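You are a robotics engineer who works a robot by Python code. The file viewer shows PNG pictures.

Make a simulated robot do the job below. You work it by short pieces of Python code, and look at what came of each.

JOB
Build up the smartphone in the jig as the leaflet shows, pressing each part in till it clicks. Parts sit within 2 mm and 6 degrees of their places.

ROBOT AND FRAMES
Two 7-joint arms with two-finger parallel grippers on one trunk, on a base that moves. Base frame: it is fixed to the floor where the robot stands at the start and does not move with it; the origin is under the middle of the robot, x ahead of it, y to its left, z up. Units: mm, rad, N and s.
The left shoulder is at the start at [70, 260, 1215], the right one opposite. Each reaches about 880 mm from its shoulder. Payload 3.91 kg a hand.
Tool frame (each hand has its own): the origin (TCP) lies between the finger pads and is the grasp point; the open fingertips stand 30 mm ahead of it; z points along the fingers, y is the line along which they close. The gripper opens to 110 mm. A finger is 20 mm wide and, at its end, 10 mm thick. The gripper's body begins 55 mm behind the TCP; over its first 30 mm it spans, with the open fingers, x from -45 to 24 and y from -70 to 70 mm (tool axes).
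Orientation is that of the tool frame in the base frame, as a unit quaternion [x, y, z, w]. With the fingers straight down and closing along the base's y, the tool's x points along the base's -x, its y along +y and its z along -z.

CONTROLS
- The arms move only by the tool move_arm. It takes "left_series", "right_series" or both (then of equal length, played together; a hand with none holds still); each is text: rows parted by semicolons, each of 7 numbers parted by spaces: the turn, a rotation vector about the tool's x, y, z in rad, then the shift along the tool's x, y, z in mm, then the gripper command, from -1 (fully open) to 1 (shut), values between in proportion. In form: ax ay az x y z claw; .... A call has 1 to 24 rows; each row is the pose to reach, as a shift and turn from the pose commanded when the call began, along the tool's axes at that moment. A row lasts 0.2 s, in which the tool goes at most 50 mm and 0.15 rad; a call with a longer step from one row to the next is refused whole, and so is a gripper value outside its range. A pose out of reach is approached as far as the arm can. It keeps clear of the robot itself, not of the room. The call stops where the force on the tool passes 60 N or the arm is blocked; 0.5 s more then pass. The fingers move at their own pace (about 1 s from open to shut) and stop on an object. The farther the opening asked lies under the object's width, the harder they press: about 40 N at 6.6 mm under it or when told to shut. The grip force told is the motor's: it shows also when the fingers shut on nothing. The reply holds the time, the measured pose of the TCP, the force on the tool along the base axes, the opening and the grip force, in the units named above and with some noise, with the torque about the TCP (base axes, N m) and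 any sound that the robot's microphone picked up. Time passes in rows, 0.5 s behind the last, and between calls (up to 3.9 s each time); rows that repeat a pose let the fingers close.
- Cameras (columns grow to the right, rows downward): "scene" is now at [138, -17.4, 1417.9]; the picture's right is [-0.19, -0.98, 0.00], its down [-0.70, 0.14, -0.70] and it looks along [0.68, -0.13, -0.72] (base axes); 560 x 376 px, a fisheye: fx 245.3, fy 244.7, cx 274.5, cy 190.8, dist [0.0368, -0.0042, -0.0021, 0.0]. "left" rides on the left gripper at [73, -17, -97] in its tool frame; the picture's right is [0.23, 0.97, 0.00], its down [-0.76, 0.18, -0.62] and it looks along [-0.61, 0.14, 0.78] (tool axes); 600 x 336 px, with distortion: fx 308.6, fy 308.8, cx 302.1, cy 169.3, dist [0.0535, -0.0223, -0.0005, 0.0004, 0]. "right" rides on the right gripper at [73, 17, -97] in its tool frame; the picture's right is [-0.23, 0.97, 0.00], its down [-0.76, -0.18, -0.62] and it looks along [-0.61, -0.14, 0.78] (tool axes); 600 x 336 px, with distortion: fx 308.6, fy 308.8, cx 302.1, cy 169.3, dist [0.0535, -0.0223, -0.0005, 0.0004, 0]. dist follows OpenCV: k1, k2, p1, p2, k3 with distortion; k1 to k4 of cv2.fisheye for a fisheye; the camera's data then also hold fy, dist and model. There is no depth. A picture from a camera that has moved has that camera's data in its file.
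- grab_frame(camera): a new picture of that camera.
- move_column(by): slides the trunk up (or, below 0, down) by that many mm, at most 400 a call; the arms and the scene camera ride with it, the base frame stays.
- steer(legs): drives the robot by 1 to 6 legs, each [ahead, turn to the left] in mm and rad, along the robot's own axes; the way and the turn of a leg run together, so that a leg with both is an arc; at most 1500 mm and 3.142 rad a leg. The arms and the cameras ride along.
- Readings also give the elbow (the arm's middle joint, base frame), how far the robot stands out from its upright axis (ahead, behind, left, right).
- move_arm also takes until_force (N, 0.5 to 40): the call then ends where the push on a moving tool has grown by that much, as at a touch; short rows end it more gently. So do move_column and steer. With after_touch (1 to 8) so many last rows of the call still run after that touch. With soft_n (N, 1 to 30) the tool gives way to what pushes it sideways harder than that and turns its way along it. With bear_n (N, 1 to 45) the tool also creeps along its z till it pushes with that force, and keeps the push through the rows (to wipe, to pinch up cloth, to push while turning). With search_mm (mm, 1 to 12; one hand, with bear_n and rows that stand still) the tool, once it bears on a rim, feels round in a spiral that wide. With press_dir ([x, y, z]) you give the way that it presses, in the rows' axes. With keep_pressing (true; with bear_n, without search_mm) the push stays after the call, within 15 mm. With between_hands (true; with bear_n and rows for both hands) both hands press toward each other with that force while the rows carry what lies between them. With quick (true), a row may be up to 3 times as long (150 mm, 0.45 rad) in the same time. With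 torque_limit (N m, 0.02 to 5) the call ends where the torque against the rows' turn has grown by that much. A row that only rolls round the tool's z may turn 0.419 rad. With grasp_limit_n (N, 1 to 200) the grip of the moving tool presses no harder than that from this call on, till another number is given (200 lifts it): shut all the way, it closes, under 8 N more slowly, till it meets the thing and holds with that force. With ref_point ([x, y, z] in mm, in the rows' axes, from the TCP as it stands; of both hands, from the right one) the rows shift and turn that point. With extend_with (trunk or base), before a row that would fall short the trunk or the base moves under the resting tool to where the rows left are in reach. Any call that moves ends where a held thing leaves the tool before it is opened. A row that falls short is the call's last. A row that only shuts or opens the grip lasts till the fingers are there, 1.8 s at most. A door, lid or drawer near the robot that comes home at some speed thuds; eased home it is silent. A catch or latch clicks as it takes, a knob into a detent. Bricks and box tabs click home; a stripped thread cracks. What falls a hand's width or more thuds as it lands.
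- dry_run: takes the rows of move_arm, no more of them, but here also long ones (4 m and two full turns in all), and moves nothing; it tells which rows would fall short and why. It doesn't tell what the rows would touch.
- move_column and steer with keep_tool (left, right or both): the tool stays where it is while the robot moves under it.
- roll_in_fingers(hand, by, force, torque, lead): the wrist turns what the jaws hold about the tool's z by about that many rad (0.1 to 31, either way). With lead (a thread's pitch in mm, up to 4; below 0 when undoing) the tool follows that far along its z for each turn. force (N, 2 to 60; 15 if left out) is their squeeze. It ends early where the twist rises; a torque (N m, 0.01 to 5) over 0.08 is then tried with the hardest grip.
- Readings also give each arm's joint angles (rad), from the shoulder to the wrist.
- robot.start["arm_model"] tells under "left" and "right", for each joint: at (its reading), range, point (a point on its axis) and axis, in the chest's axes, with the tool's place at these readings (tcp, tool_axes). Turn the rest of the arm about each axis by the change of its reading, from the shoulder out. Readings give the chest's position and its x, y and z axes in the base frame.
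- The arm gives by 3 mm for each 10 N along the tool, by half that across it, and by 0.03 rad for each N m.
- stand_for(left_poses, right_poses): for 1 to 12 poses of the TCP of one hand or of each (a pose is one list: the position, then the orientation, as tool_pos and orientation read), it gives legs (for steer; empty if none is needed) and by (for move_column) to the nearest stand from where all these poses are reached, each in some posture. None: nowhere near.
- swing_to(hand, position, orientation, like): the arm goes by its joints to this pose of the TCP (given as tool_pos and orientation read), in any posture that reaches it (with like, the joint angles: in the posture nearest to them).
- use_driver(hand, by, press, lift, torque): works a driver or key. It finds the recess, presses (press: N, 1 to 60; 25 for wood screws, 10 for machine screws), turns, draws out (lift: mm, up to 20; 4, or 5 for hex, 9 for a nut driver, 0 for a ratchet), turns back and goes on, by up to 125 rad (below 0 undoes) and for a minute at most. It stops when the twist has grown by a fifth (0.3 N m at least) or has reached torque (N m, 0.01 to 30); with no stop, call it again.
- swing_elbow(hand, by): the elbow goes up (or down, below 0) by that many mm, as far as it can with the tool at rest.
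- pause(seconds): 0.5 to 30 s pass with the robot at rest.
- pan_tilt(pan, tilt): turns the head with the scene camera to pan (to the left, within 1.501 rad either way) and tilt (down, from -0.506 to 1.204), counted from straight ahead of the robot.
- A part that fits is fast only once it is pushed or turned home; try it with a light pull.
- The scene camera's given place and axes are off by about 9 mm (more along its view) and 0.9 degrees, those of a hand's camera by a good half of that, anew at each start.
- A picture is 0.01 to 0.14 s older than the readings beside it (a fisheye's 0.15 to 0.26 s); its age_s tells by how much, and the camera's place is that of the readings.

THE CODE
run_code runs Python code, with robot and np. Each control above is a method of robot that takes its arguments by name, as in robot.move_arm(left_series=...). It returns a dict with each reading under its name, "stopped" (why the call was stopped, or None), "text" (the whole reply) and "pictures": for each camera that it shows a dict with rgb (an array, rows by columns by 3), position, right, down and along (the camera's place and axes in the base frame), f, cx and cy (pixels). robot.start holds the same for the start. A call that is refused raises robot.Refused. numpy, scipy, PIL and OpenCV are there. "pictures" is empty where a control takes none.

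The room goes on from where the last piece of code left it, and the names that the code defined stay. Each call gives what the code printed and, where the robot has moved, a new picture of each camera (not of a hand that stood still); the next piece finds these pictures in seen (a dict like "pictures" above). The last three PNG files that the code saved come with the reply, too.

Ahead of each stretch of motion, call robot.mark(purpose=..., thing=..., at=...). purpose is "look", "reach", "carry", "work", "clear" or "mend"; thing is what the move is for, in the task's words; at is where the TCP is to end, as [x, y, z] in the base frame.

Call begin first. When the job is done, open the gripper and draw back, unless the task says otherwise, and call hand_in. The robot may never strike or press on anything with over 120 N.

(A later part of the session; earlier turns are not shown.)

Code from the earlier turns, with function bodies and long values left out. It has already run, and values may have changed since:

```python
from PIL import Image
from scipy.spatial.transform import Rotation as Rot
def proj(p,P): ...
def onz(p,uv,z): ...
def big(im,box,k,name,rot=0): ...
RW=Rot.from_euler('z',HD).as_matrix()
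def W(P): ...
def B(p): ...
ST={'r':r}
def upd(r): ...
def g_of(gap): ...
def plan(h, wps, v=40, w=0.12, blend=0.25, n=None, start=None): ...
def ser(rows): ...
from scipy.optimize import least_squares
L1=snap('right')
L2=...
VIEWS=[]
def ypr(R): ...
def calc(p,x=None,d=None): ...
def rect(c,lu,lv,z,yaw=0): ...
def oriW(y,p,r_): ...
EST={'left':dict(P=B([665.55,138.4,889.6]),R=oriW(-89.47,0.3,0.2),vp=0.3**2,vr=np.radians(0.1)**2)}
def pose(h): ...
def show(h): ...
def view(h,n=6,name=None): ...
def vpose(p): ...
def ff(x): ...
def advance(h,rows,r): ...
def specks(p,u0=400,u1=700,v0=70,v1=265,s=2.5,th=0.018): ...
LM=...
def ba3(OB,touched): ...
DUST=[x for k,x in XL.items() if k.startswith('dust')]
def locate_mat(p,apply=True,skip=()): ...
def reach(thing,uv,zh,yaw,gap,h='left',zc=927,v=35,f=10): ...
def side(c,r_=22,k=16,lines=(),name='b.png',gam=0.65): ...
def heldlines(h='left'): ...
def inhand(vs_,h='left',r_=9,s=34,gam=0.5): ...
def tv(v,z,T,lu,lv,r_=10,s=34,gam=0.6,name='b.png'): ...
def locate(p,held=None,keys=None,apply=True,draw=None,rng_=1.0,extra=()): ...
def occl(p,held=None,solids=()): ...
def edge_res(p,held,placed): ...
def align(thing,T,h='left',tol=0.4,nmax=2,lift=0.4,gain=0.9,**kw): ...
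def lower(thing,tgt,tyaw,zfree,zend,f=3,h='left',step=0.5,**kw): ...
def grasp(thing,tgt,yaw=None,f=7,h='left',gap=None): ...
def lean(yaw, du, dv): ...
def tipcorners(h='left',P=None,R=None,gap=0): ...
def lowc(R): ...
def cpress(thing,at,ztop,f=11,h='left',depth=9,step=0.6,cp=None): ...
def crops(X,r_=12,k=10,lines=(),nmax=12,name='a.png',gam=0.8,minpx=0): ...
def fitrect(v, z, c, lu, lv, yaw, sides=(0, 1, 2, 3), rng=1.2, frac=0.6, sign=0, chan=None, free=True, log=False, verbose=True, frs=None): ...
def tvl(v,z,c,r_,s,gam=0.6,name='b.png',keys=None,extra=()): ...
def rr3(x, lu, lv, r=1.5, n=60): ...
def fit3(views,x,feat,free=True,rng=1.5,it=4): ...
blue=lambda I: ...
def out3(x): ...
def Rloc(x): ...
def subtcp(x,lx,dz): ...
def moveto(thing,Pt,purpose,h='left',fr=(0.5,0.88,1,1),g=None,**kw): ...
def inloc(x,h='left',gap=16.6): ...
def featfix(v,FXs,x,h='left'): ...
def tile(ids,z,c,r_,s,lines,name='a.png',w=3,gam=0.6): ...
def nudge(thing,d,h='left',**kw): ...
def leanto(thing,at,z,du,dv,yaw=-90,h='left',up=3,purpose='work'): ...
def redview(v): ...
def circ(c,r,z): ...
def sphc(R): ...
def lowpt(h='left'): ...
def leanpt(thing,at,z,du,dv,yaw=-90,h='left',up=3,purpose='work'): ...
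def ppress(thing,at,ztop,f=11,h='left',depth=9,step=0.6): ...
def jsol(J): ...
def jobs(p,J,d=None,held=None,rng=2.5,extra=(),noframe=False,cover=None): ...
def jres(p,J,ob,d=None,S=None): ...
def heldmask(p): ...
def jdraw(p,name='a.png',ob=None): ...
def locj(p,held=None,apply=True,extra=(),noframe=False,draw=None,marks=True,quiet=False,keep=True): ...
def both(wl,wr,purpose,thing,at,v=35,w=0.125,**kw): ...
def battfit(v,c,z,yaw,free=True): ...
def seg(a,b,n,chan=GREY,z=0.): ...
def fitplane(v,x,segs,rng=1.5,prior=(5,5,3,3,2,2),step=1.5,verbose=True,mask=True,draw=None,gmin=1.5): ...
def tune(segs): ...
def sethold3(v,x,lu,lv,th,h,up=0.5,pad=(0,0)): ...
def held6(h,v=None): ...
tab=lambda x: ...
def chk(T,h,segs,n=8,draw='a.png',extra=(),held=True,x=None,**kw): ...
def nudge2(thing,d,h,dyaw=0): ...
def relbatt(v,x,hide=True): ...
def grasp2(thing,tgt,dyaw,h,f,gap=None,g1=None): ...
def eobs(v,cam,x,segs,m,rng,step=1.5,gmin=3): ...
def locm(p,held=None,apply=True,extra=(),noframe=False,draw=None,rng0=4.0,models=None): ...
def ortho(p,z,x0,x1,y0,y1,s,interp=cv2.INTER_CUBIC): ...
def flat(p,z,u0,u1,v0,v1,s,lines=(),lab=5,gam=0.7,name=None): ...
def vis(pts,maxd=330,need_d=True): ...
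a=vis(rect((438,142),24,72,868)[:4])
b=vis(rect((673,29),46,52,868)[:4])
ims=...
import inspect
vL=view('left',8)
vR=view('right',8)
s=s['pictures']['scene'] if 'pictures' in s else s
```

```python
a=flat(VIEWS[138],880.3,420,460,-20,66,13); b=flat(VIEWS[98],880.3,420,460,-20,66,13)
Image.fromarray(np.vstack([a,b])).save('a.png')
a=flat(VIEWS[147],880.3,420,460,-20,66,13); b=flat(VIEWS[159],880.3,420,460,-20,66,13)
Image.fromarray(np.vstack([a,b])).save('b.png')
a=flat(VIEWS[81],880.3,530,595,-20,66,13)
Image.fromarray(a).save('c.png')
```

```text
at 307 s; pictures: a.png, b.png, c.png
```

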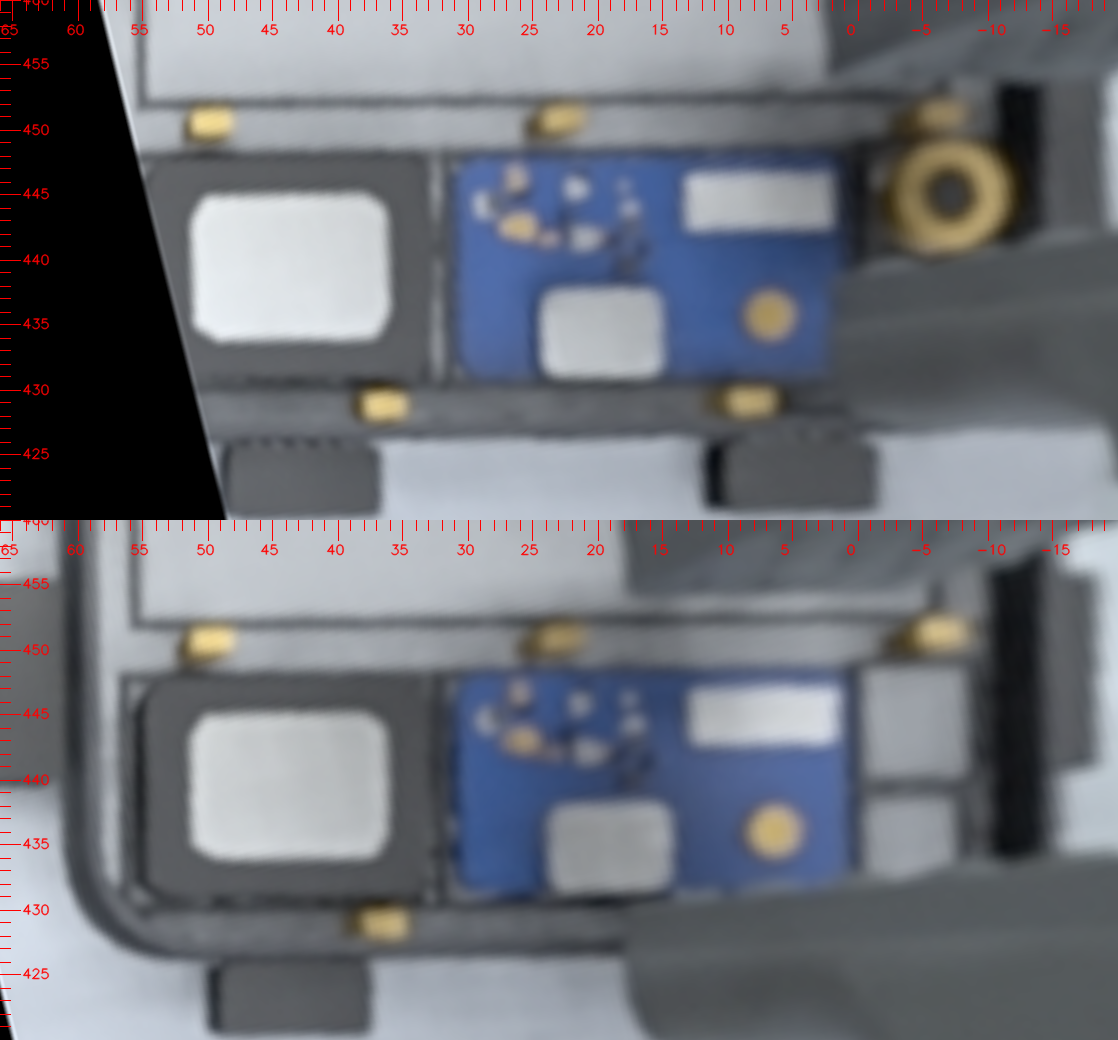

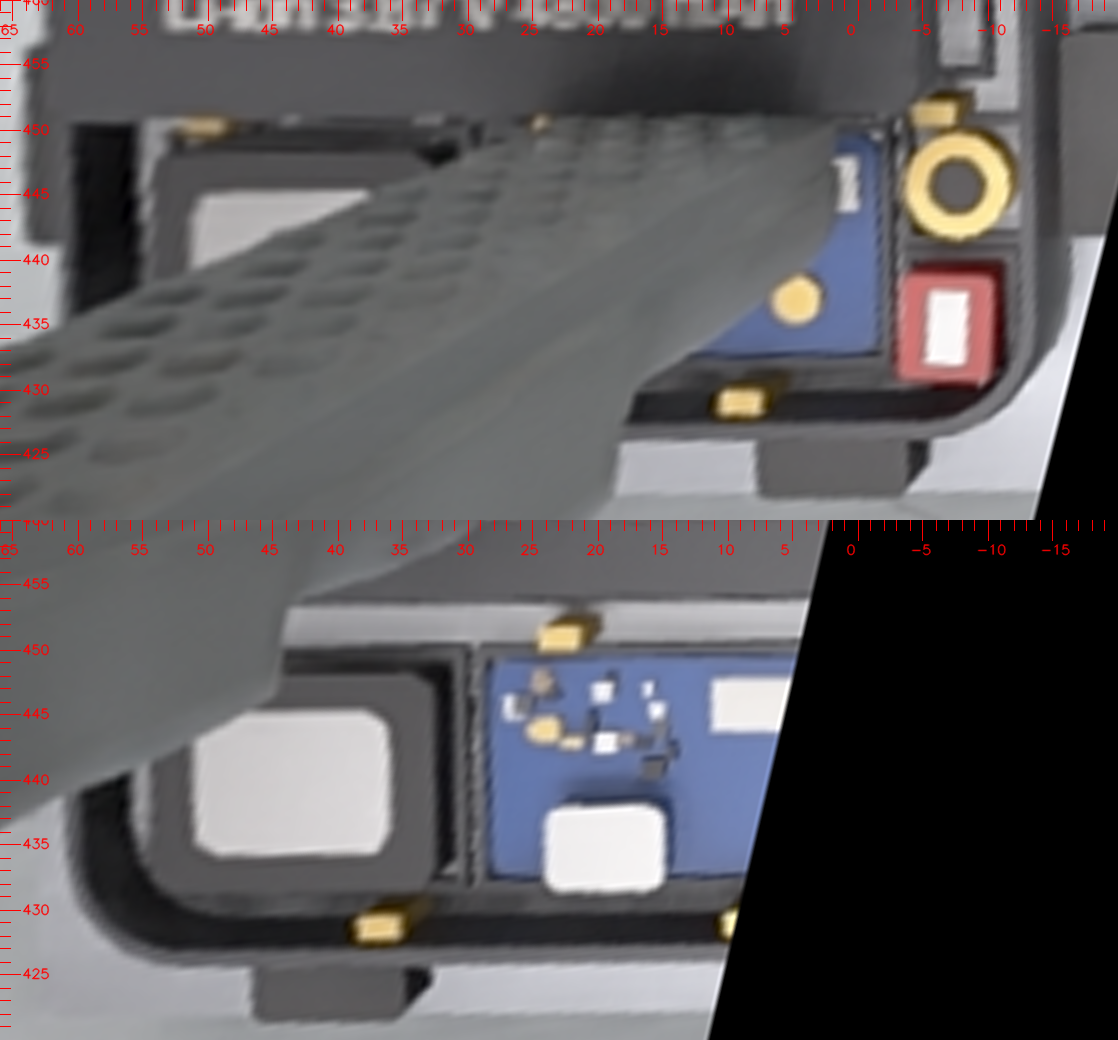

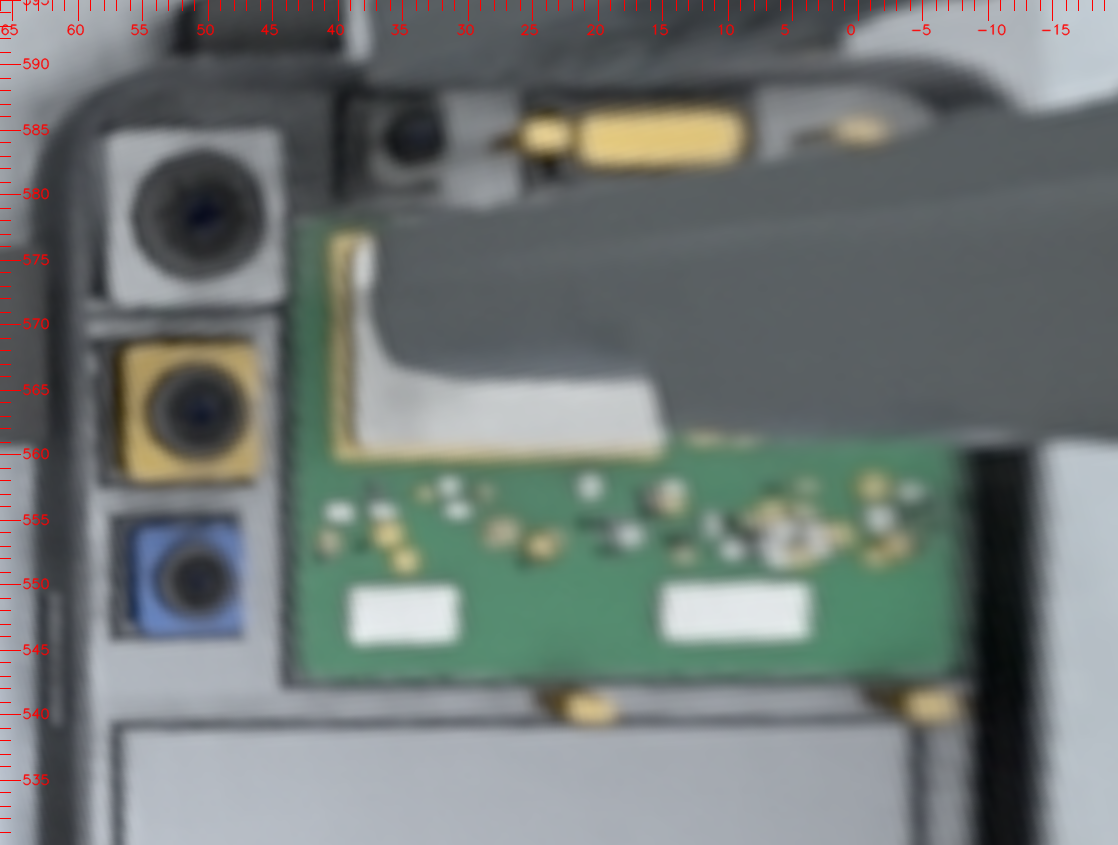

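```python
pr=W(pose('right')[0]); pl=W(pose('left')[0])
wr=[(B([pr[0],pr[1],922]),None,None),(B([pr[0]+15,pr[1]+1,934]),None,None),(B([655,27,932]),oriW(90.5,0,0),g_of(61)),(B([672,29.1,908]),None,None)]
wl=[(B([445,146,926]),oriW(-89.5,0,0),g_of(35)),(B([437.5,142.7,907]),None,None)]
r=both(wl,wr,'reach','lower cover and upper cover',B([437.5,142.7,907]),grasp_limit_n=8)
vl=view('left',8,'lc1'); vr=view('right',8,'uc1')
Image.fromarray(vl['rgb']).resize((1200,672),Image.BICUBIC).save('a.png')
Image.fromarray(vr['rgb']).resize((1200,672),Image.BICUBIC).save('b.png')
print(LM); print(len(DUST))
```

```text
NOT MOVED right hand would fall short: row 15, 16 (row 15: joint 2, 3 at its end (1 is at the shoulder); short by 19.0 mm and 0.052 rad; another posture of the arm reaches the last pose; with extend_with the robot looks for a place from which the rows are in reach)
{'bz1': ((np.float64(522.2611664031975), np.float64(91.7968701677349), np.float64(862.1655733592686)), 5.5, 5.5), 'bz2': ((np.float64(524.3127640212542), np.float64(106.70985477725137), np.float64(861.9568394767532)), 4.8, 4.8), 'bz3': ((np.float64(526.1482456344725), np.float64(119.59159722443228), np.float64(861.979645353335)), 4.2, 4.2)}
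22
at 307 s; pictures: scene, a.png, b.png
```

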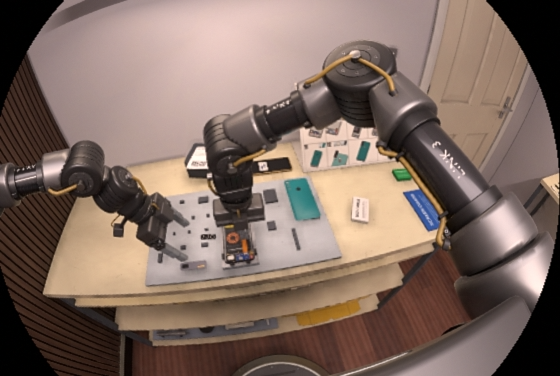

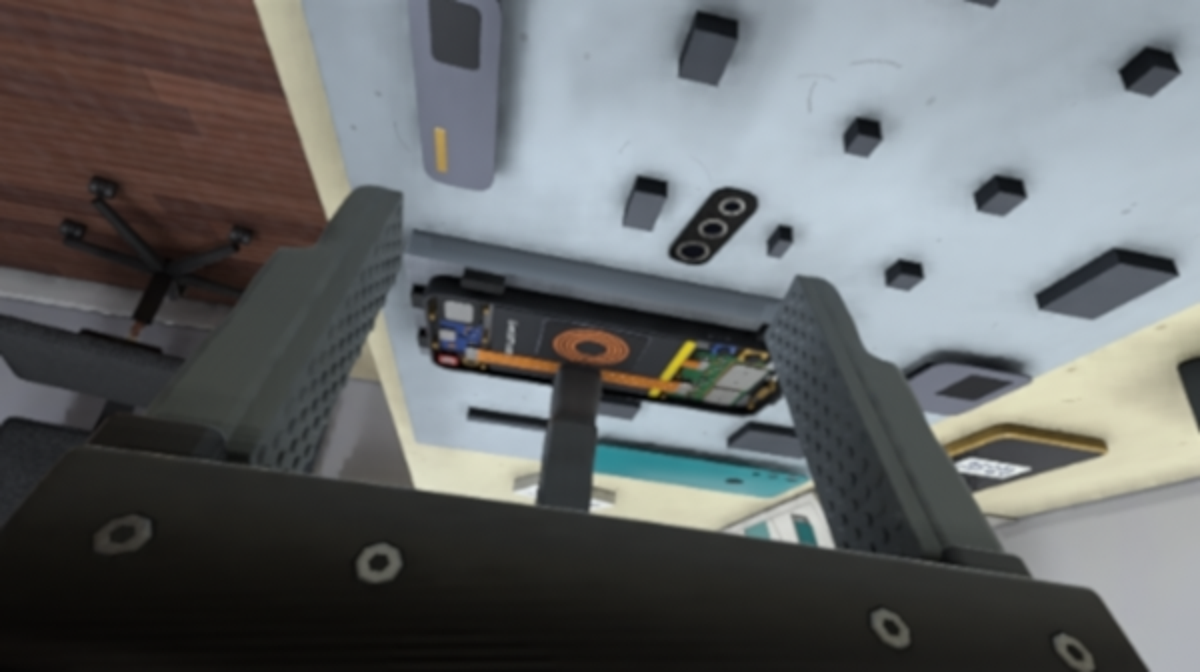

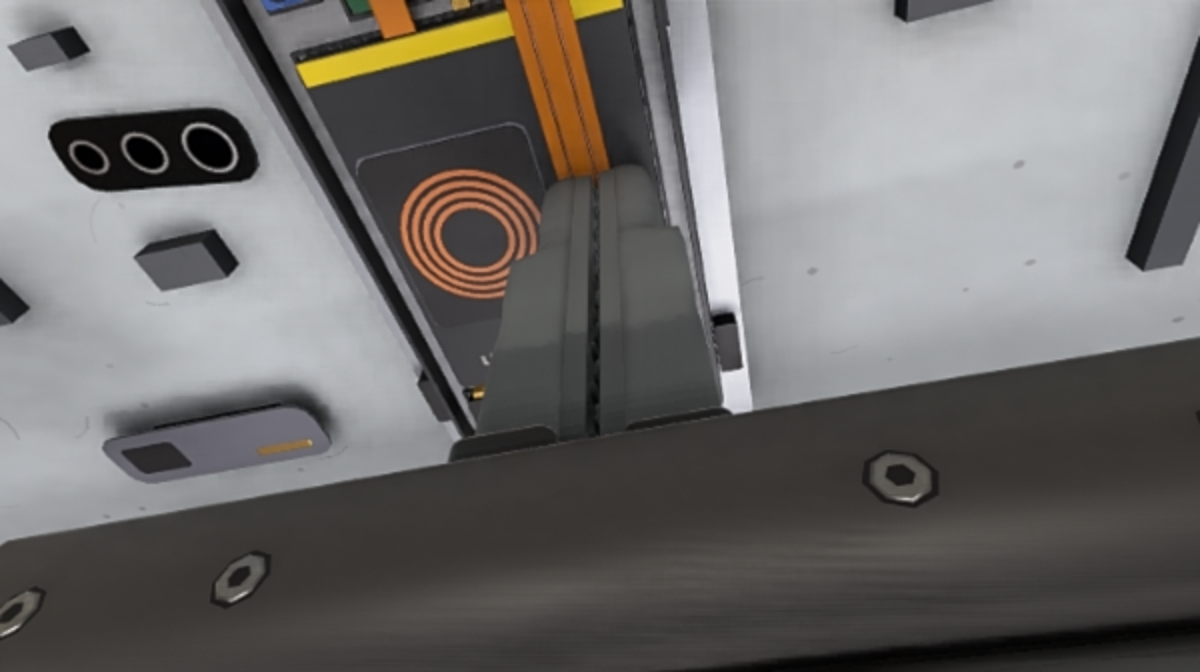

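```python
print({k:v for k,v in ST.items() if 'joint' in k or 'elbow' in k or 'chest' in k})
for j in robot.start['arm_model']['right'].get('joints',robot.start['arm_model']['right']):
    print(j if not isinstance(j,dict) else j.get('range'))
def dry(h,wps):
    return robot.dry_run(**{h+'_series':ser(plan(h,wps,v=60,w=0.2))})['text']
for y in (90.5,180.5,-89.5):
    wr=[(B([pr[0],pr[1],922]),None,None),(B([pr[0]+15,pr[1]+1,934]),None,None),(B([655,27,932]),oriW(y,0,0),g_of(61)),(B([672,29.1,908]),None,None),(B([672,29.1,896]),None,None)]
    print('right',y,dry('right',wr))
wl=[(B([440,23,926]),oriW(-89.5,0,0),g_of(35)),(B([672,29,926]),None,None),(B([672,29,896]),None,None)]
print('left',dry('left',wl))
print(B([672,29,896]),B([612,-177,896]),B([508,23,910]))
```

```text
{'left_joint angles': [1.756, 0.679, -1.948, 1.998, -0.857, 0.136, 1.326], 'left_elbow': [709.5, 298.0, 1252.1], 'right_joint angles': [1.824, -0.086, -2.094, 1.58, -1.023, 0.244, 0.086], 'right_elbow': [515.7, -348.9, 1284.7], 'chest position': [184.6, 0.7, 1205.2], 'chest axes': [[0.9292, -0.3695, 0.0], [0.3695, 0.9292, -0.0001], [0.0, 0.0001, 1.0]], "right joints allow a turn about the tool's z of": [2.967, -3.316], "left joints allow a turn about the tool's z of": [4.363, -1.745]}
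at
range
point
axis
slides
tcp
tool_axes
right 90.5 right hand would fall short: row 10, 11 (row 10: joint 2, 3 at its end (1 is at the shoulder); short by 20.0 mm and 0.07 rad; another posture of the arm reaches the last pose; with extend_with the robot looks for a place from which the rows are in reach)
right 180.5 right hand would fall short: row 5, 6 (row 5: joint 2, 3 at its end (1 is at the shoulder); short by 20.0 mm and 0.0 rad; another posture of the arm reaches the last pose; with extend_with the robot looks for a place from which the rows are in reach)
right -89.5 right hand would fall short: row 10, 11 (row 10: joint 2, 3 at its end (1 is at the shoulder); short by 20.0 mm and 0.07 rad; another posture of the arm reaches the last pose; with extend_with the robot looks for a place from which the rows are in reach)
left left hand would fall short: row 3, 4, 5, 6, 7, 8, 9 (row 3: the arm would meet the other arm; short by 12.0 mm and 0.035 rad; another posture of the arm reaches the last pose; with extend_with the robot looks for a place from which the rows are in reach)
[ 818.56 -222.06  896.  ] [ 686.77 -391.37  896.  ] [ 663.93 -167.11  910.  ]
at 307 s; pictures: scene
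```

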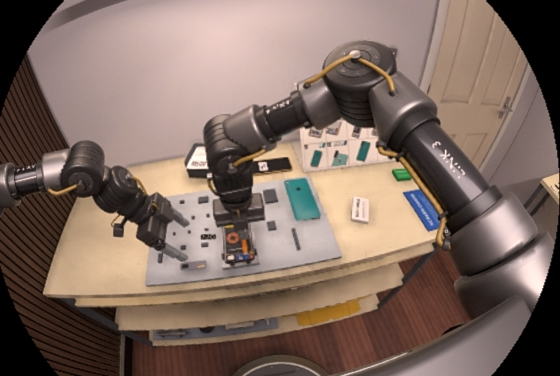

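```python
AM=robot.start['arm_model']
print(AM['right']['range'],AM['right']['at'],AM['right']['slides']); print(AM['left']['range'])
def fk(h,q,chest=None):
    m=AM[h]; Rm=np.eye(3); t=np.zeros(3); pts=[]
    for i in range(7):
        ax=np.array(m['axis'][i],float); p=np.array(m['point'][i],float); pts.append(Rm@p+t)
        Ri=Rot.from_rotvec(ax/np.linalg.norm(ax)*(q[i]-m['at'][i])).as_matrix()
        t=Rm@(p-Ri@p)+t; Rm=Rm@Ri
    C=np.array(ST['chest axes']).T; c=np.array(ST['chest position'])
    return C@(Rm@np.array(m['tcp'])+t)+c, C@Rm@np.array(m['tool_axes']).T, np.array(pts)@C.T+c
for h in('left','right'):
    P,R,pts=fk(h,ST[h+'_joint angles']); print(h,P,pose(h)[0],ypr(R)); print(pts.round(0))
def ik(h,P,R,q0,fix=None,wq=1.):
    rg=np.array(AM[h]['range'],float); q0=np.clip(np.array(q0,float),rg[:,0]+1e-4,rg[:,1]-1e-4)
    def f(q):
        p,r,_=fk(h,q); return np.r_[p-P,Rot.from_matrix(r@R.T).as_rotvec()*300,(q-q0)*wq*0.3,[] if fix is None else [(q[fix[0]]-fix[1])*300]]
    s=least_squares(f,q0,bounds=(rg[:,0],rg[:,1])); return s.x,np.linalg.norm(s.fun[:6])
for nm,h,p,y in[('uc grasp','right',[672,29,896],90.5),('uc place','right',[563,15,911],90.5),('back grasp','right',[612,-177,898],180.5),('back place','right',[508,23,912],180.5),('uc grasp','left',[672,29,896],-89.5)]:
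    print(nm,h)
    for q3 in(-2.09,-1.9,-1.7,-1.5,-1.3,-1.1):
        q,e=ik(h,B(p),oriW(y,0,0),ST[h+'_joint angles'],fix=(2,q3)); print('  ',q.round(2),'err %.1f'%e,'elbow',W(fk(h,q)[2][3]).round(0))
```

```text
[[-1.15192, 2.96706], [-0.40143, 2.56563], [-2.56563, 2.56563], [0.03491, 2.51327], [-1.46608, 1.46608], [-2.00713, 2.00713], [-3.00197, 3.00197]] [2.42287, 0.55048, -1.64899, 2.35427, -1.2706, 0.7662, -2.81591] [False, False, False, False, False, False, False]
[[-1.15192, 2.96706], [-0.40143, 2.56563], [-2.56563, 2.56563], [0.03491, 2.51327], [-1.46608, 1.46608], [-2.00713, 2.00713], [-3.00197, 3.00197]]
left [691.53 -27.3  941.52] [689.82 -28.85 943.76] [-90.29 -24.73   0.16]
[[ 319.  150. 1205.]
 [ 346.  217. 1205.]
 [ 453.  251. 1222.]
 [ 713.  302. 1252.]
 [ 722.   78. 1185.]
 [ 721.   47. 1114.]
 [ 712.   25. 1064.]]
right [ 647.17 -178.87  909.58] [ 646.29 -179.39  909.93] [-179.39    0.21   -0.03]
[[ 180. -200. 1205.]
 [ 153. -267. 1205.]
 [ 259. -298. 1234.]
 [ 516. -347. 1284.]
 [ 628. -173. 1175.]
 [ 647. -179. 1100.]
 [ 647. -179. 1045.]]
uc grasp right
   [ 1.56 -0.38 -2.1   0.35 -1.28  0.46  0.81] err 33.7 elbow [ 412.  -94. 1185.]
   [ 1.53 -0.37 -1.91  0.3  -1.35  0.28  0.71] err 37.3 elbow [ 412.  -94. 1182.]
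   [ 1.51 -0.36 -1.7   0.23 -1.4   0.09  0.61] err 39.9 elbow [ 412.  -95. 1180.]
   [ 1.49 -0.36 -1.5   0.17 -1.42 -0.11  0.51] err 41.3 elbow [ 412.  -95. 1181.]
   [ 1.48 -0.37 -1.3   0.11 -1.42 -0.31  0.42] err 41.6 elbow [ 412.  -95. 1182.]
   [ 1.47 -0.37 -1.1   0.04 -1.38 -0.51  0.31] err 40.7 elbow [ 413.  -96. 1185.]
uc place right
   [ 1.76 -0.15 -2.09  1.21 -1.11  0.36  1.39] err 0.0 elbow [ 437. -174. 1259.]
   [ 1.67 -0.12 -1.9   1.15 -1.3   0.23  1.28] err 0.0 elbow [ 441. -182. 1231.]
   [ 1.57 -0.11 -1.7   1.08 -1.46  0.06  1.18] err 0.0 elbow [ 443. -185. 1203.]
   [ 1.5  -0.04 -1.56  1.14 -1.47 -0.07  1.17] err 26.4 elbow [ 446. -211. 1178.]
   [ 1.4  -0.01 -1.41  1.11 -1.47 -0.2   1.07] err 55.6 elbow [ 444. -223. 1146.]
   [ 1.45 -0.4  -1.08  0.03 -1.47 -0.52  0.37] err 55.2 elbow [ 407.  -85. 1179.]
back grasp right
   [ 1.72  0.24 -2.09  1.29 -1.14  0.27 -0.52] err 0.0 elbow [ 442. -324. 1247.]
   [ 1.64  0.27 -1.9   1.24 -1.3   0.16 -0.6 ] err 0.0 elbow [ 442. -332. 1221.]
   [ 1.55  0.29 -1.7   1.18 -1.44  0.03 -0.68] err 0.0 elbow [ 442. -336. 1195.]
   [ 1.47  0.34 -1.54  1.21 -1.47 -0.09 -0.71] err 21.3 elbow [ 436. -354. 1169.]
   [ 1.37  0.37 -1.38  1.22 -1.47 -0.2  -0.78] err 47.7 elbow [ 427. -368. 1139.]
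   [ 1.27  0.37 -1.21  1.16 -1.47 -0.33 -0.9 ] err 73.5 elbow [ 420. -370. 1108.]
back place right
   [ 1.82 -0.13 -2.09  1.48 -1.04  0.29  0.05] err 0.0 elbow [ 434. -182. 1280.]
   [ 1.7  -0.09 -1.9   1.44 -1.25  0.18 -0.05] err 0.0 elbow [ 442. -195. 1245.]
   [ 1.59 -0.07 -1.7   1.38 -1.45  0.04 -0.13] err 0.0 elbow [ 446. -201. 1207.]
   [ 1.51 -0.   -1.58  1.42 -1.47 -0.06 -0.16] err 26.6 elbow [ 448. -226. 1181.]
   [ 1.41  0.05 -1.46  1.43 -1.47 -0.15 -0.23] err 57.7 elbow [ 446. -248. 1149.]
   [ 1.29  0.08 -1.31  1.39 -1.47 -0.28 -0.37] err 90.9 elbow [ 437. -260. 1108.]
uc grasp left
   [ 1.56 -0.3  -2.09  0.36 -1.32  0.47  0.74] err 17.5 elbow [ 423.  123. 1185.]
   [ 1.53 -0.29 -1.9   0.3  -1.39  0.29  0.64] err 21.1 elbow [ 424.  124. 1182.]
   [ 1.51 -0.29 -1.7   0.24 -1.44  0.09  0.55] err 23.6 elbow [ 424.  125. 1180.]
   [ 1.49 -0.29 -1.5   0.18 -1.46 -0.11  0.46] err 25.1 elbow [ 424.  125. 1180.]
   [ 1.48 -0.29 -1.3   0.11 -1.46 -0.3   0.37] err 25.5 elbow [ 424.  125. 1182.]
   [ 1.48 -0.29 -1.1   0.04 -1.43 -0.5   0.27] err 24.8 elbow [ 424.  126. 1186.]
at 307 s; pictures: none, as the robot has not moved
```

```python
for k,v in ST.items():
    if k not in('pictures','text'): print(k,v)
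print(W(np.array(ST['chest position'])), Rot.from_matrix(RW).as_euler('ZYX'))
q=Rot.from_matrix(oriW(90.5,0,0)).as_quat()
print(robot.stand_for(right_poses=[list(B([672,29,896]))+list(q),list(B([563,15,911]))+list(q)]))
s=robot.grab_frame(camera='scene'); s=s['pictures']['scene'] if 'pictures' in s else s
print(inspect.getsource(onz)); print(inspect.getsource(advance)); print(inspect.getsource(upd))
for nm,uv,z in[('bench near edge',(200,287),858),('bench near edge',(300,270),858)]:
    print(nm,onz(s,[uv],z))
```

```text
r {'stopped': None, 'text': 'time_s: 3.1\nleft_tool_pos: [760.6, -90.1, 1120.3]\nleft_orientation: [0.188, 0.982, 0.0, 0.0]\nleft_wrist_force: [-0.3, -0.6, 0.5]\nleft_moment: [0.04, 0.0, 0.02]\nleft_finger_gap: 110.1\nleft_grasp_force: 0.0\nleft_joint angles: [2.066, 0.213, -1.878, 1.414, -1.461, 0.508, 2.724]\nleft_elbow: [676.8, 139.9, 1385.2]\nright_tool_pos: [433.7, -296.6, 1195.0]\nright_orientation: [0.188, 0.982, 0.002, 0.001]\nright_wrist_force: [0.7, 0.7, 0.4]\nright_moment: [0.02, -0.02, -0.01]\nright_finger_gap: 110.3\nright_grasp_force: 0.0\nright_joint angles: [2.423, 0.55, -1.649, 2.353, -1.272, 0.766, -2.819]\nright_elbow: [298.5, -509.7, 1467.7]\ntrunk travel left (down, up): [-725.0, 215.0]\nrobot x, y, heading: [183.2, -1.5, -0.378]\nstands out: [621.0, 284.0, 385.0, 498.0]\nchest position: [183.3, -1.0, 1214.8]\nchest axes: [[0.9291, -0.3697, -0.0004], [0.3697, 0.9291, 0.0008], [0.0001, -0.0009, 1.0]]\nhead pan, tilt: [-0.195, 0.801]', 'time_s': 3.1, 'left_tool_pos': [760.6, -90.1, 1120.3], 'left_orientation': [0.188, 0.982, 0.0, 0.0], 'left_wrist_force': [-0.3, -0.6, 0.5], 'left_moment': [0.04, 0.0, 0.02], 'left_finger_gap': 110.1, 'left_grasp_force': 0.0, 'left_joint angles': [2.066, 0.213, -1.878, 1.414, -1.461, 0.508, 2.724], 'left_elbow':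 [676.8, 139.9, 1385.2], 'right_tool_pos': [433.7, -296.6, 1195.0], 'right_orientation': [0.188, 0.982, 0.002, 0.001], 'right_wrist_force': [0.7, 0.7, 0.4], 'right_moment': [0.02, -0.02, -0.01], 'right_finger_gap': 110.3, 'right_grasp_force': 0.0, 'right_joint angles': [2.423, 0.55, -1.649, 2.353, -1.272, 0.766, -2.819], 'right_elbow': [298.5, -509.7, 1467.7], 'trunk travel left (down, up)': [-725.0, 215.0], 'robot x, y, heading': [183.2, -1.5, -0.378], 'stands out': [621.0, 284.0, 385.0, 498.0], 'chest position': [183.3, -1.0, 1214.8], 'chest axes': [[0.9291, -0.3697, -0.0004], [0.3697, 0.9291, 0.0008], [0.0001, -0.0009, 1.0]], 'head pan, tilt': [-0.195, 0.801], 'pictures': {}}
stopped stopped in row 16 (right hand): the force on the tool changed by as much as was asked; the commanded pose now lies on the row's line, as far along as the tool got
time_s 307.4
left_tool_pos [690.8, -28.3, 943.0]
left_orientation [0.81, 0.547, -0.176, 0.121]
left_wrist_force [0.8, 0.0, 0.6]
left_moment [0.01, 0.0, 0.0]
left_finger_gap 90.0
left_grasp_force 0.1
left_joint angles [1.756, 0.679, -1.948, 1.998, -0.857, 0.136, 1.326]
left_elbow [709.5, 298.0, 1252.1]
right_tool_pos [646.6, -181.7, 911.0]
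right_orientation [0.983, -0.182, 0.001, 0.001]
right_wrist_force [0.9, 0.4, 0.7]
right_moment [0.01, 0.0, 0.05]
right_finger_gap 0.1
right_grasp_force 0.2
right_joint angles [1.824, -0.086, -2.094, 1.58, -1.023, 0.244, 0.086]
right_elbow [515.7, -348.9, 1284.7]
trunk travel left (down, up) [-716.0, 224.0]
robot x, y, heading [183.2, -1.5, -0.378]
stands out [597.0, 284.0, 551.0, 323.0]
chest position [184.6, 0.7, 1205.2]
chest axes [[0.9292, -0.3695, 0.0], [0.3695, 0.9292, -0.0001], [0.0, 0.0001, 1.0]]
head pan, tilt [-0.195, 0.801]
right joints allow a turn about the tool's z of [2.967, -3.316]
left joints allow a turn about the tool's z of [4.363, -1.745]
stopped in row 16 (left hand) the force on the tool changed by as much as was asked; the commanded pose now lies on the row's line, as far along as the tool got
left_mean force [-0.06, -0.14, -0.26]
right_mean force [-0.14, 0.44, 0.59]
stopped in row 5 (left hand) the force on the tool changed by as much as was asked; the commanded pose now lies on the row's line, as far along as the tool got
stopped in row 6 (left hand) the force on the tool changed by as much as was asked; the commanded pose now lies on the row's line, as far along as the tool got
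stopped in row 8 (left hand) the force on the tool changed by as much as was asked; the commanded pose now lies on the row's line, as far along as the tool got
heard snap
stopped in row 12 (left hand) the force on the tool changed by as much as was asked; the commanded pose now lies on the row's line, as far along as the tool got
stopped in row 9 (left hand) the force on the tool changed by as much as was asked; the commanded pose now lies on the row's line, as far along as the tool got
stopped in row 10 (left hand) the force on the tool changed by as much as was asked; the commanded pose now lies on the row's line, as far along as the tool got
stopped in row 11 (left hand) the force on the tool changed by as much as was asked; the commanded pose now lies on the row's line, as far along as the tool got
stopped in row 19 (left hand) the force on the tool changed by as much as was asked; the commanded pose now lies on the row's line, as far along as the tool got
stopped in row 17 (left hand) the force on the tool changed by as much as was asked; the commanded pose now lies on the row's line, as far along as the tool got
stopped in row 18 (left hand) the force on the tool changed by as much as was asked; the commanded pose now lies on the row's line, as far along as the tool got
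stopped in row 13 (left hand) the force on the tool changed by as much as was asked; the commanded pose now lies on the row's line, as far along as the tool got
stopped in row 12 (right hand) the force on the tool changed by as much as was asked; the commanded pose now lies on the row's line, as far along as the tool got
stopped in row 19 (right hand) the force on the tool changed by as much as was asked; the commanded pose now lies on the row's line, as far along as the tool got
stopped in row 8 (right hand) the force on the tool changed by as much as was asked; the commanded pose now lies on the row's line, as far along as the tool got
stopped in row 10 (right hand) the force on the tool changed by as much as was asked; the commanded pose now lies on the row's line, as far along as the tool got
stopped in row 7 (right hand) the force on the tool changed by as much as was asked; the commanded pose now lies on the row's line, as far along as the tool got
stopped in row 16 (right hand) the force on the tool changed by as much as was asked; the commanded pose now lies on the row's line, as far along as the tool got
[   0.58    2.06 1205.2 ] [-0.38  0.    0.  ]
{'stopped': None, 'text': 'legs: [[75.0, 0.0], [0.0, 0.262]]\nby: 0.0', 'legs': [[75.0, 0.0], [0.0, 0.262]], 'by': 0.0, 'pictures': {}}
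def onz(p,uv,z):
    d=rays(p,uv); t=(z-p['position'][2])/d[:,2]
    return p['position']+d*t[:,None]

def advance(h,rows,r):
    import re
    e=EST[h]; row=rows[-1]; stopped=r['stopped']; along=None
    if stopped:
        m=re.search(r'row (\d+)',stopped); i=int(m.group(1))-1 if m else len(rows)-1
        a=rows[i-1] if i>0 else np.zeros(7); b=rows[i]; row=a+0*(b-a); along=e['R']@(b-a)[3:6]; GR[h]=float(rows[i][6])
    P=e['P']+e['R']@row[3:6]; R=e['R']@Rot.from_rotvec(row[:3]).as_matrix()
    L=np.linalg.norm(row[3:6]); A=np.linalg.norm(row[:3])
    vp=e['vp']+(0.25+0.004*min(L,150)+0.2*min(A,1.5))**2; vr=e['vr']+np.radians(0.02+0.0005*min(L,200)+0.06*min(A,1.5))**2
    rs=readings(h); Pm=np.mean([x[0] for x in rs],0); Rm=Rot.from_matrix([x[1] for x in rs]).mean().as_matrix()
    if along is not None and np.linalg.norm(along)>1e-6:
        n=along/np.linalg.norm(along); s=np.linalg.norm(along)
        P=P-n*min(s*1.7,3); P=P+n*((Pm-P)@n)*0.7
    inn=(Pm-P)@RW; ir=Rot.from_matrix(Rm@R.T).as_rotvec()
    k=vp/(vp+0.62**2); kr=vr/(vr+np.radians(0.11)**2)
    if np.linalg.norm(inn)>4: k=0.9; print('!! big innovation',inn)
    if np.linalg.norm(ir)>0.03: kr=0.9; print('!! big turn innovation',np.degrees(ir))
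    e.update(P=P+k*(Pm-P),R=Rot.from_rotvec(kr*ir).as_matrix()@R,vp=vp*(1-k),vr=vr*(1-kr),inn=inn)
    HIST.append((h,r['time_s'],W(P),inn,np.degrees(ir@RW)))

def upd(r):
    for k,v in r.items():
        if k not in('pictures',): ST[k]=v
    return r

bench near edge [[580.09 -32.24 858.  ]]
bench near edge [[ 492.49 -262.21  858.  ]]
at 307 s; pictures: scene
```

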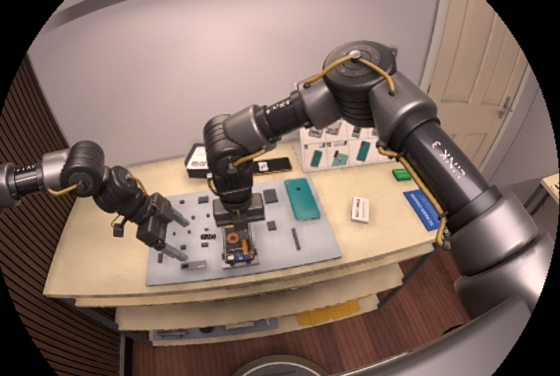

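```python
acc=np.mean([ (lambda s:(s['pictures']['scene'] if 'pictures' in s else s)['rgb'].astype(float))(robot.grab_frame(camera='scene')) for i in range(6)],0)
im=np.clip((acc/255)**0.7*255,0,255).astype(np.uint8)
big(im,(110,240,420,376),4,'a.png')
def onzW(s,uv,z): return W(onz(s,[uv],z)[0]).round(0)
for z in(0,100,200,300,400): print(z,'base front',onzW(s,(285,355),z),onzW(s,(240,370),z),onzW(s,(325,368),z))
print('feet',onzW(s,(379,311),0),onzW(s,(150,345),0))
for z in (100,150,200,250): print(z,'low shelf',onzW(s,(160,346),z),onzW(s,(285,338),z),onzW(s,(375,303),z))
print('top',onzW(s,(60,297),858),onzW(s,(240,287),858),onzW(s,(420,246),858))
```

```text
0 base front [ 276. -101.    0.] [236. 147.   0.] [ 155. -289.    0.]
100 base front [267. -95. 100.] [229. 135. 100.] [ 153. -270.  100.]
200 base front [257. -89. 200.] [222. 124. 200.] [ 152. -251.  200.]
300 base front [247. -83. 300.] [215. 112. 300.] [ 151. -231.  300.]
400 base front [237. -77. 400.] [208. 101. 400.] [ 150. -212.  400.]
feet [ 379. -697.    0.] [414. 650.   0.]
100 low shelf [388. 543. 100.] [ 354. -113.  100.] [ 414. -644.  100.]
150 low shelf [378. 522. 150.] [ 346. -110.  150.] [ 403. -620.  150.]
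200 low shelf [369. 501. 200.] [ 337. -106.  200.] [ 393. -596.  200.]
250 low shelf [359. 479. 250.] [ 329. -102.  250.] [ 382. -572.  250.]
top [371. 548. 858.] [367.  21. 858.] [ 365. -485.  858.]
at 307 s; pictures: a.png
```

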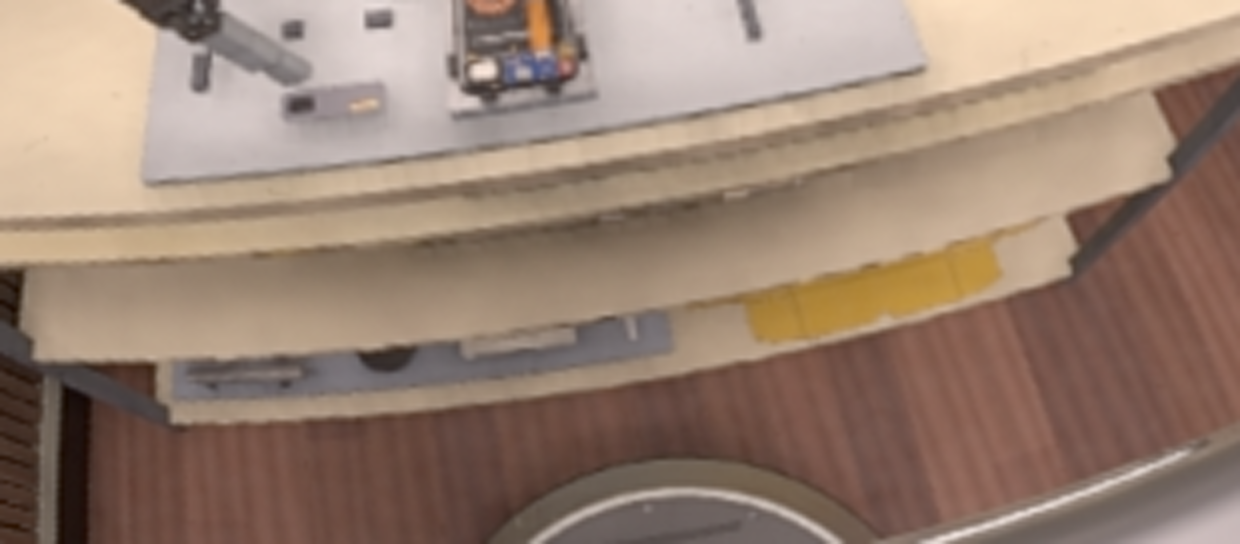

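```python
pr=W(pose('right')[0]); pl=W(pose('left')[0])
wr=[(B([pr[0],pr[1],922]),None,None),(B([pr[0]+4,pr[1]-14,934]),None,None),(B([552,-177,934]),oriW(180.5,0,0),g_of(89))]
wl=[(B([445,146,926]),oriW(-89.5,0,0),g_of(35)),(B([437.5,142.7,907]),None,None)]
r=both(wl,wr,'reach','lower cover',B([437.5,142.7,907]),grasp_limit_n=8)
vl=view('left',8,'lc1'); vr=view('right',8,'bk0')
Image.fromarray(vl['rgb']).resize((1200,672),Image.BICUBIC).save('a.png')
Image.fromarray(vr['rgb']).resize((1200,672),Image.BICUBIC).save('b.png')
```

```text
left W [436.97 142.97 906.37] ypr [-89.42   0.09  -0.06] inn [-1.12  0.57 -1.32] F [-0.1, 1.4, -0.9] gap 62.5 gf 0.0 t 309.5 
right W [ 551.81 -177.31  934.3 ] ypr [-179.68    0.15   -0.11] inn [-0.27 -0.46  0.45] F [-0.1, 1.3, 0.3] gap 88.8 gf 0.1 t 309.5 
heard None
at 311 s; pictures: scene, right, left, a.png, b.png
```

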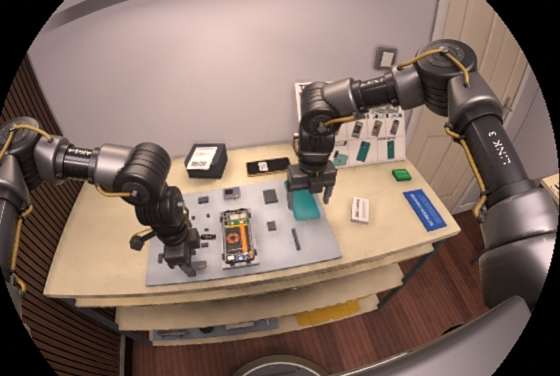

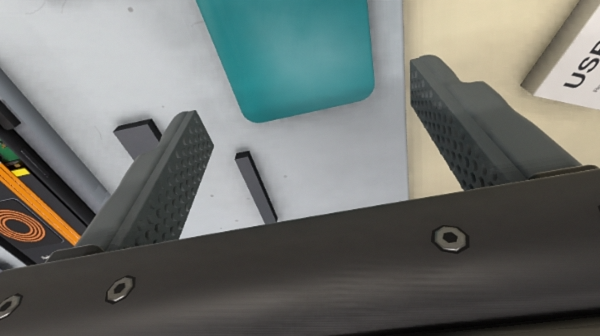

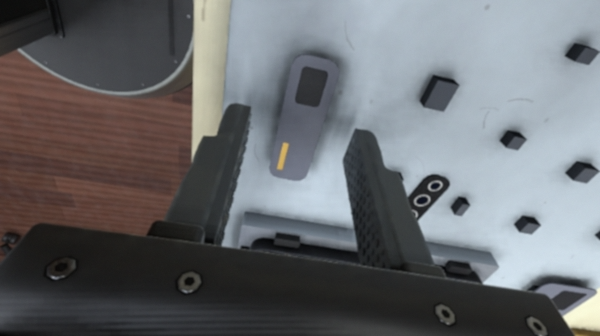

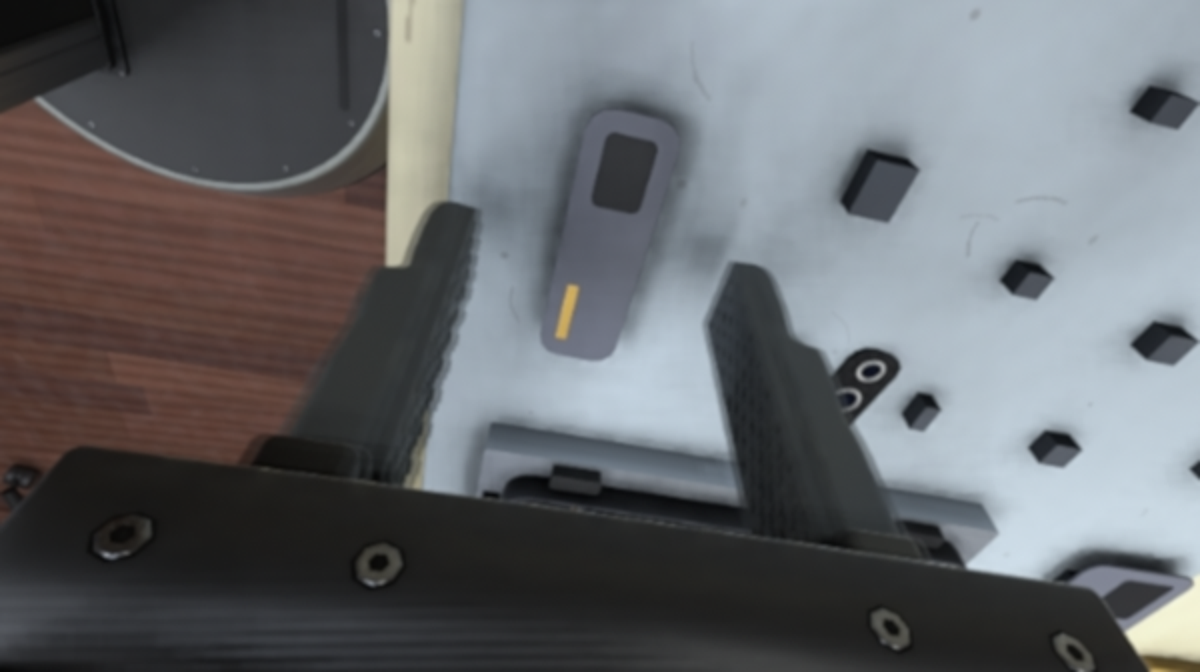

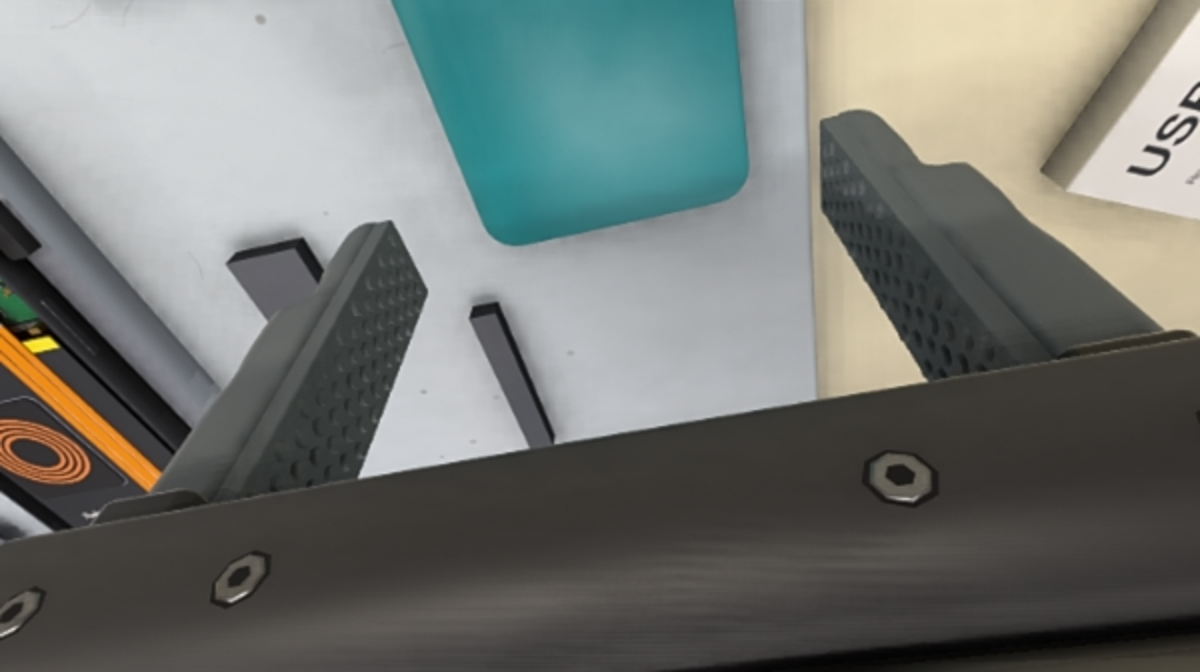

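```python
vl=view('left',8,'lc1'); print(vl['gap'])
locate_mat(vl,skip=('bz1','bz2','bz3'))
show('left')
v0=VIEWS[175]
for z in(866,867,868):
    print(z)
    for v in(vl,):
        x=fitrect(v,z,(437.5,142.7),21.7,70,0.5)
a=flat(vl,867.5,420,456,102,184,13); b=flat(v0,867.5,420,456,102,184,13)
Image.fromarray(np.vstack([a,b])).save('a.png')
Image.fromarray(vl['rgb']).resize((1200,672),Image.BICUBIC).save('b.png')
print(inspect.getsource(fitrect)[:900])
```

```text
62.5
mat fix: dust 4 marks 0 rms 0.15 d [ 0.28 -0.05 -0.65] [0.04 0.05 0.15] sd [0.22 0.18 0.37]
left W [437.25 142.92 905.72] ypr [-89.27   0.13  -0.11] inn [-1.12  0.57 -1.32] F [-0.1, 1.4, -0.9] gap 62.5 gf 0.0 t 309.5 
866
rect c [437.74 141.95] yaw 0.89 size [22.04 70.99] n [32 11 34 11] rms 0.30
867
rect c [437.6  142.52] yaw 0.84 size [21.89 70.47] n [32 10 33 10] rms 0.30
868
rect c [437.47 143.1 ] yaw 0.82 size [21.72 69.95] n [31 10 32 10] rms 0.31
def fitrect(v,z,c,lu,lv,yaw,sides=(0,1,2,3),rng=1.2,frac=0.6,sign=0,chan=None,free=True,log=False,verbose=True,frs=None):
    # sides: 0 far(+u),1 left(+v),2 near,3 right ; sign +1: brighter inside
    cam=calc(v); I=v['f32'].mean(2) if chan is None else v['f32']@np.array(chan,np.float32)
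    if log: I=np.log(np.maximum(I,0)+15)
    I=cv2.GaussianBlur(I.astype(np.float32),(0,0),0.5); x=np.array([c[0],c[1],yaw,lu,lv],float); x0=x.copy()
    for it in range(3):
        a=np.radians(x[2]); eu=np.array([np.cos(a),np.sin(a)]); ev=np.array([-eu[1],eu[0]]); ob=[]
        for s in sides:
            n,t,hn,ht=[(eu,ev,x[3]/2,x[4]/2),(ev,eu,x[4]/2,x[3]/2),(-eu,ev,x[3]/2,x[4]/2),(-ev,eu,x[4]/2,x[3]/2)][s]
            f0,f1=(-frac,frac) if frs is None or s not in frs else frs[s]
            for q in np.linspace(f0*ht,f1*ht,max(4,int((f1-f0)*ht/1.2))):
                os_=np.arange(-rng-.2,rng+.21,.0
at 311 s; pictures: a.png, b.png
```

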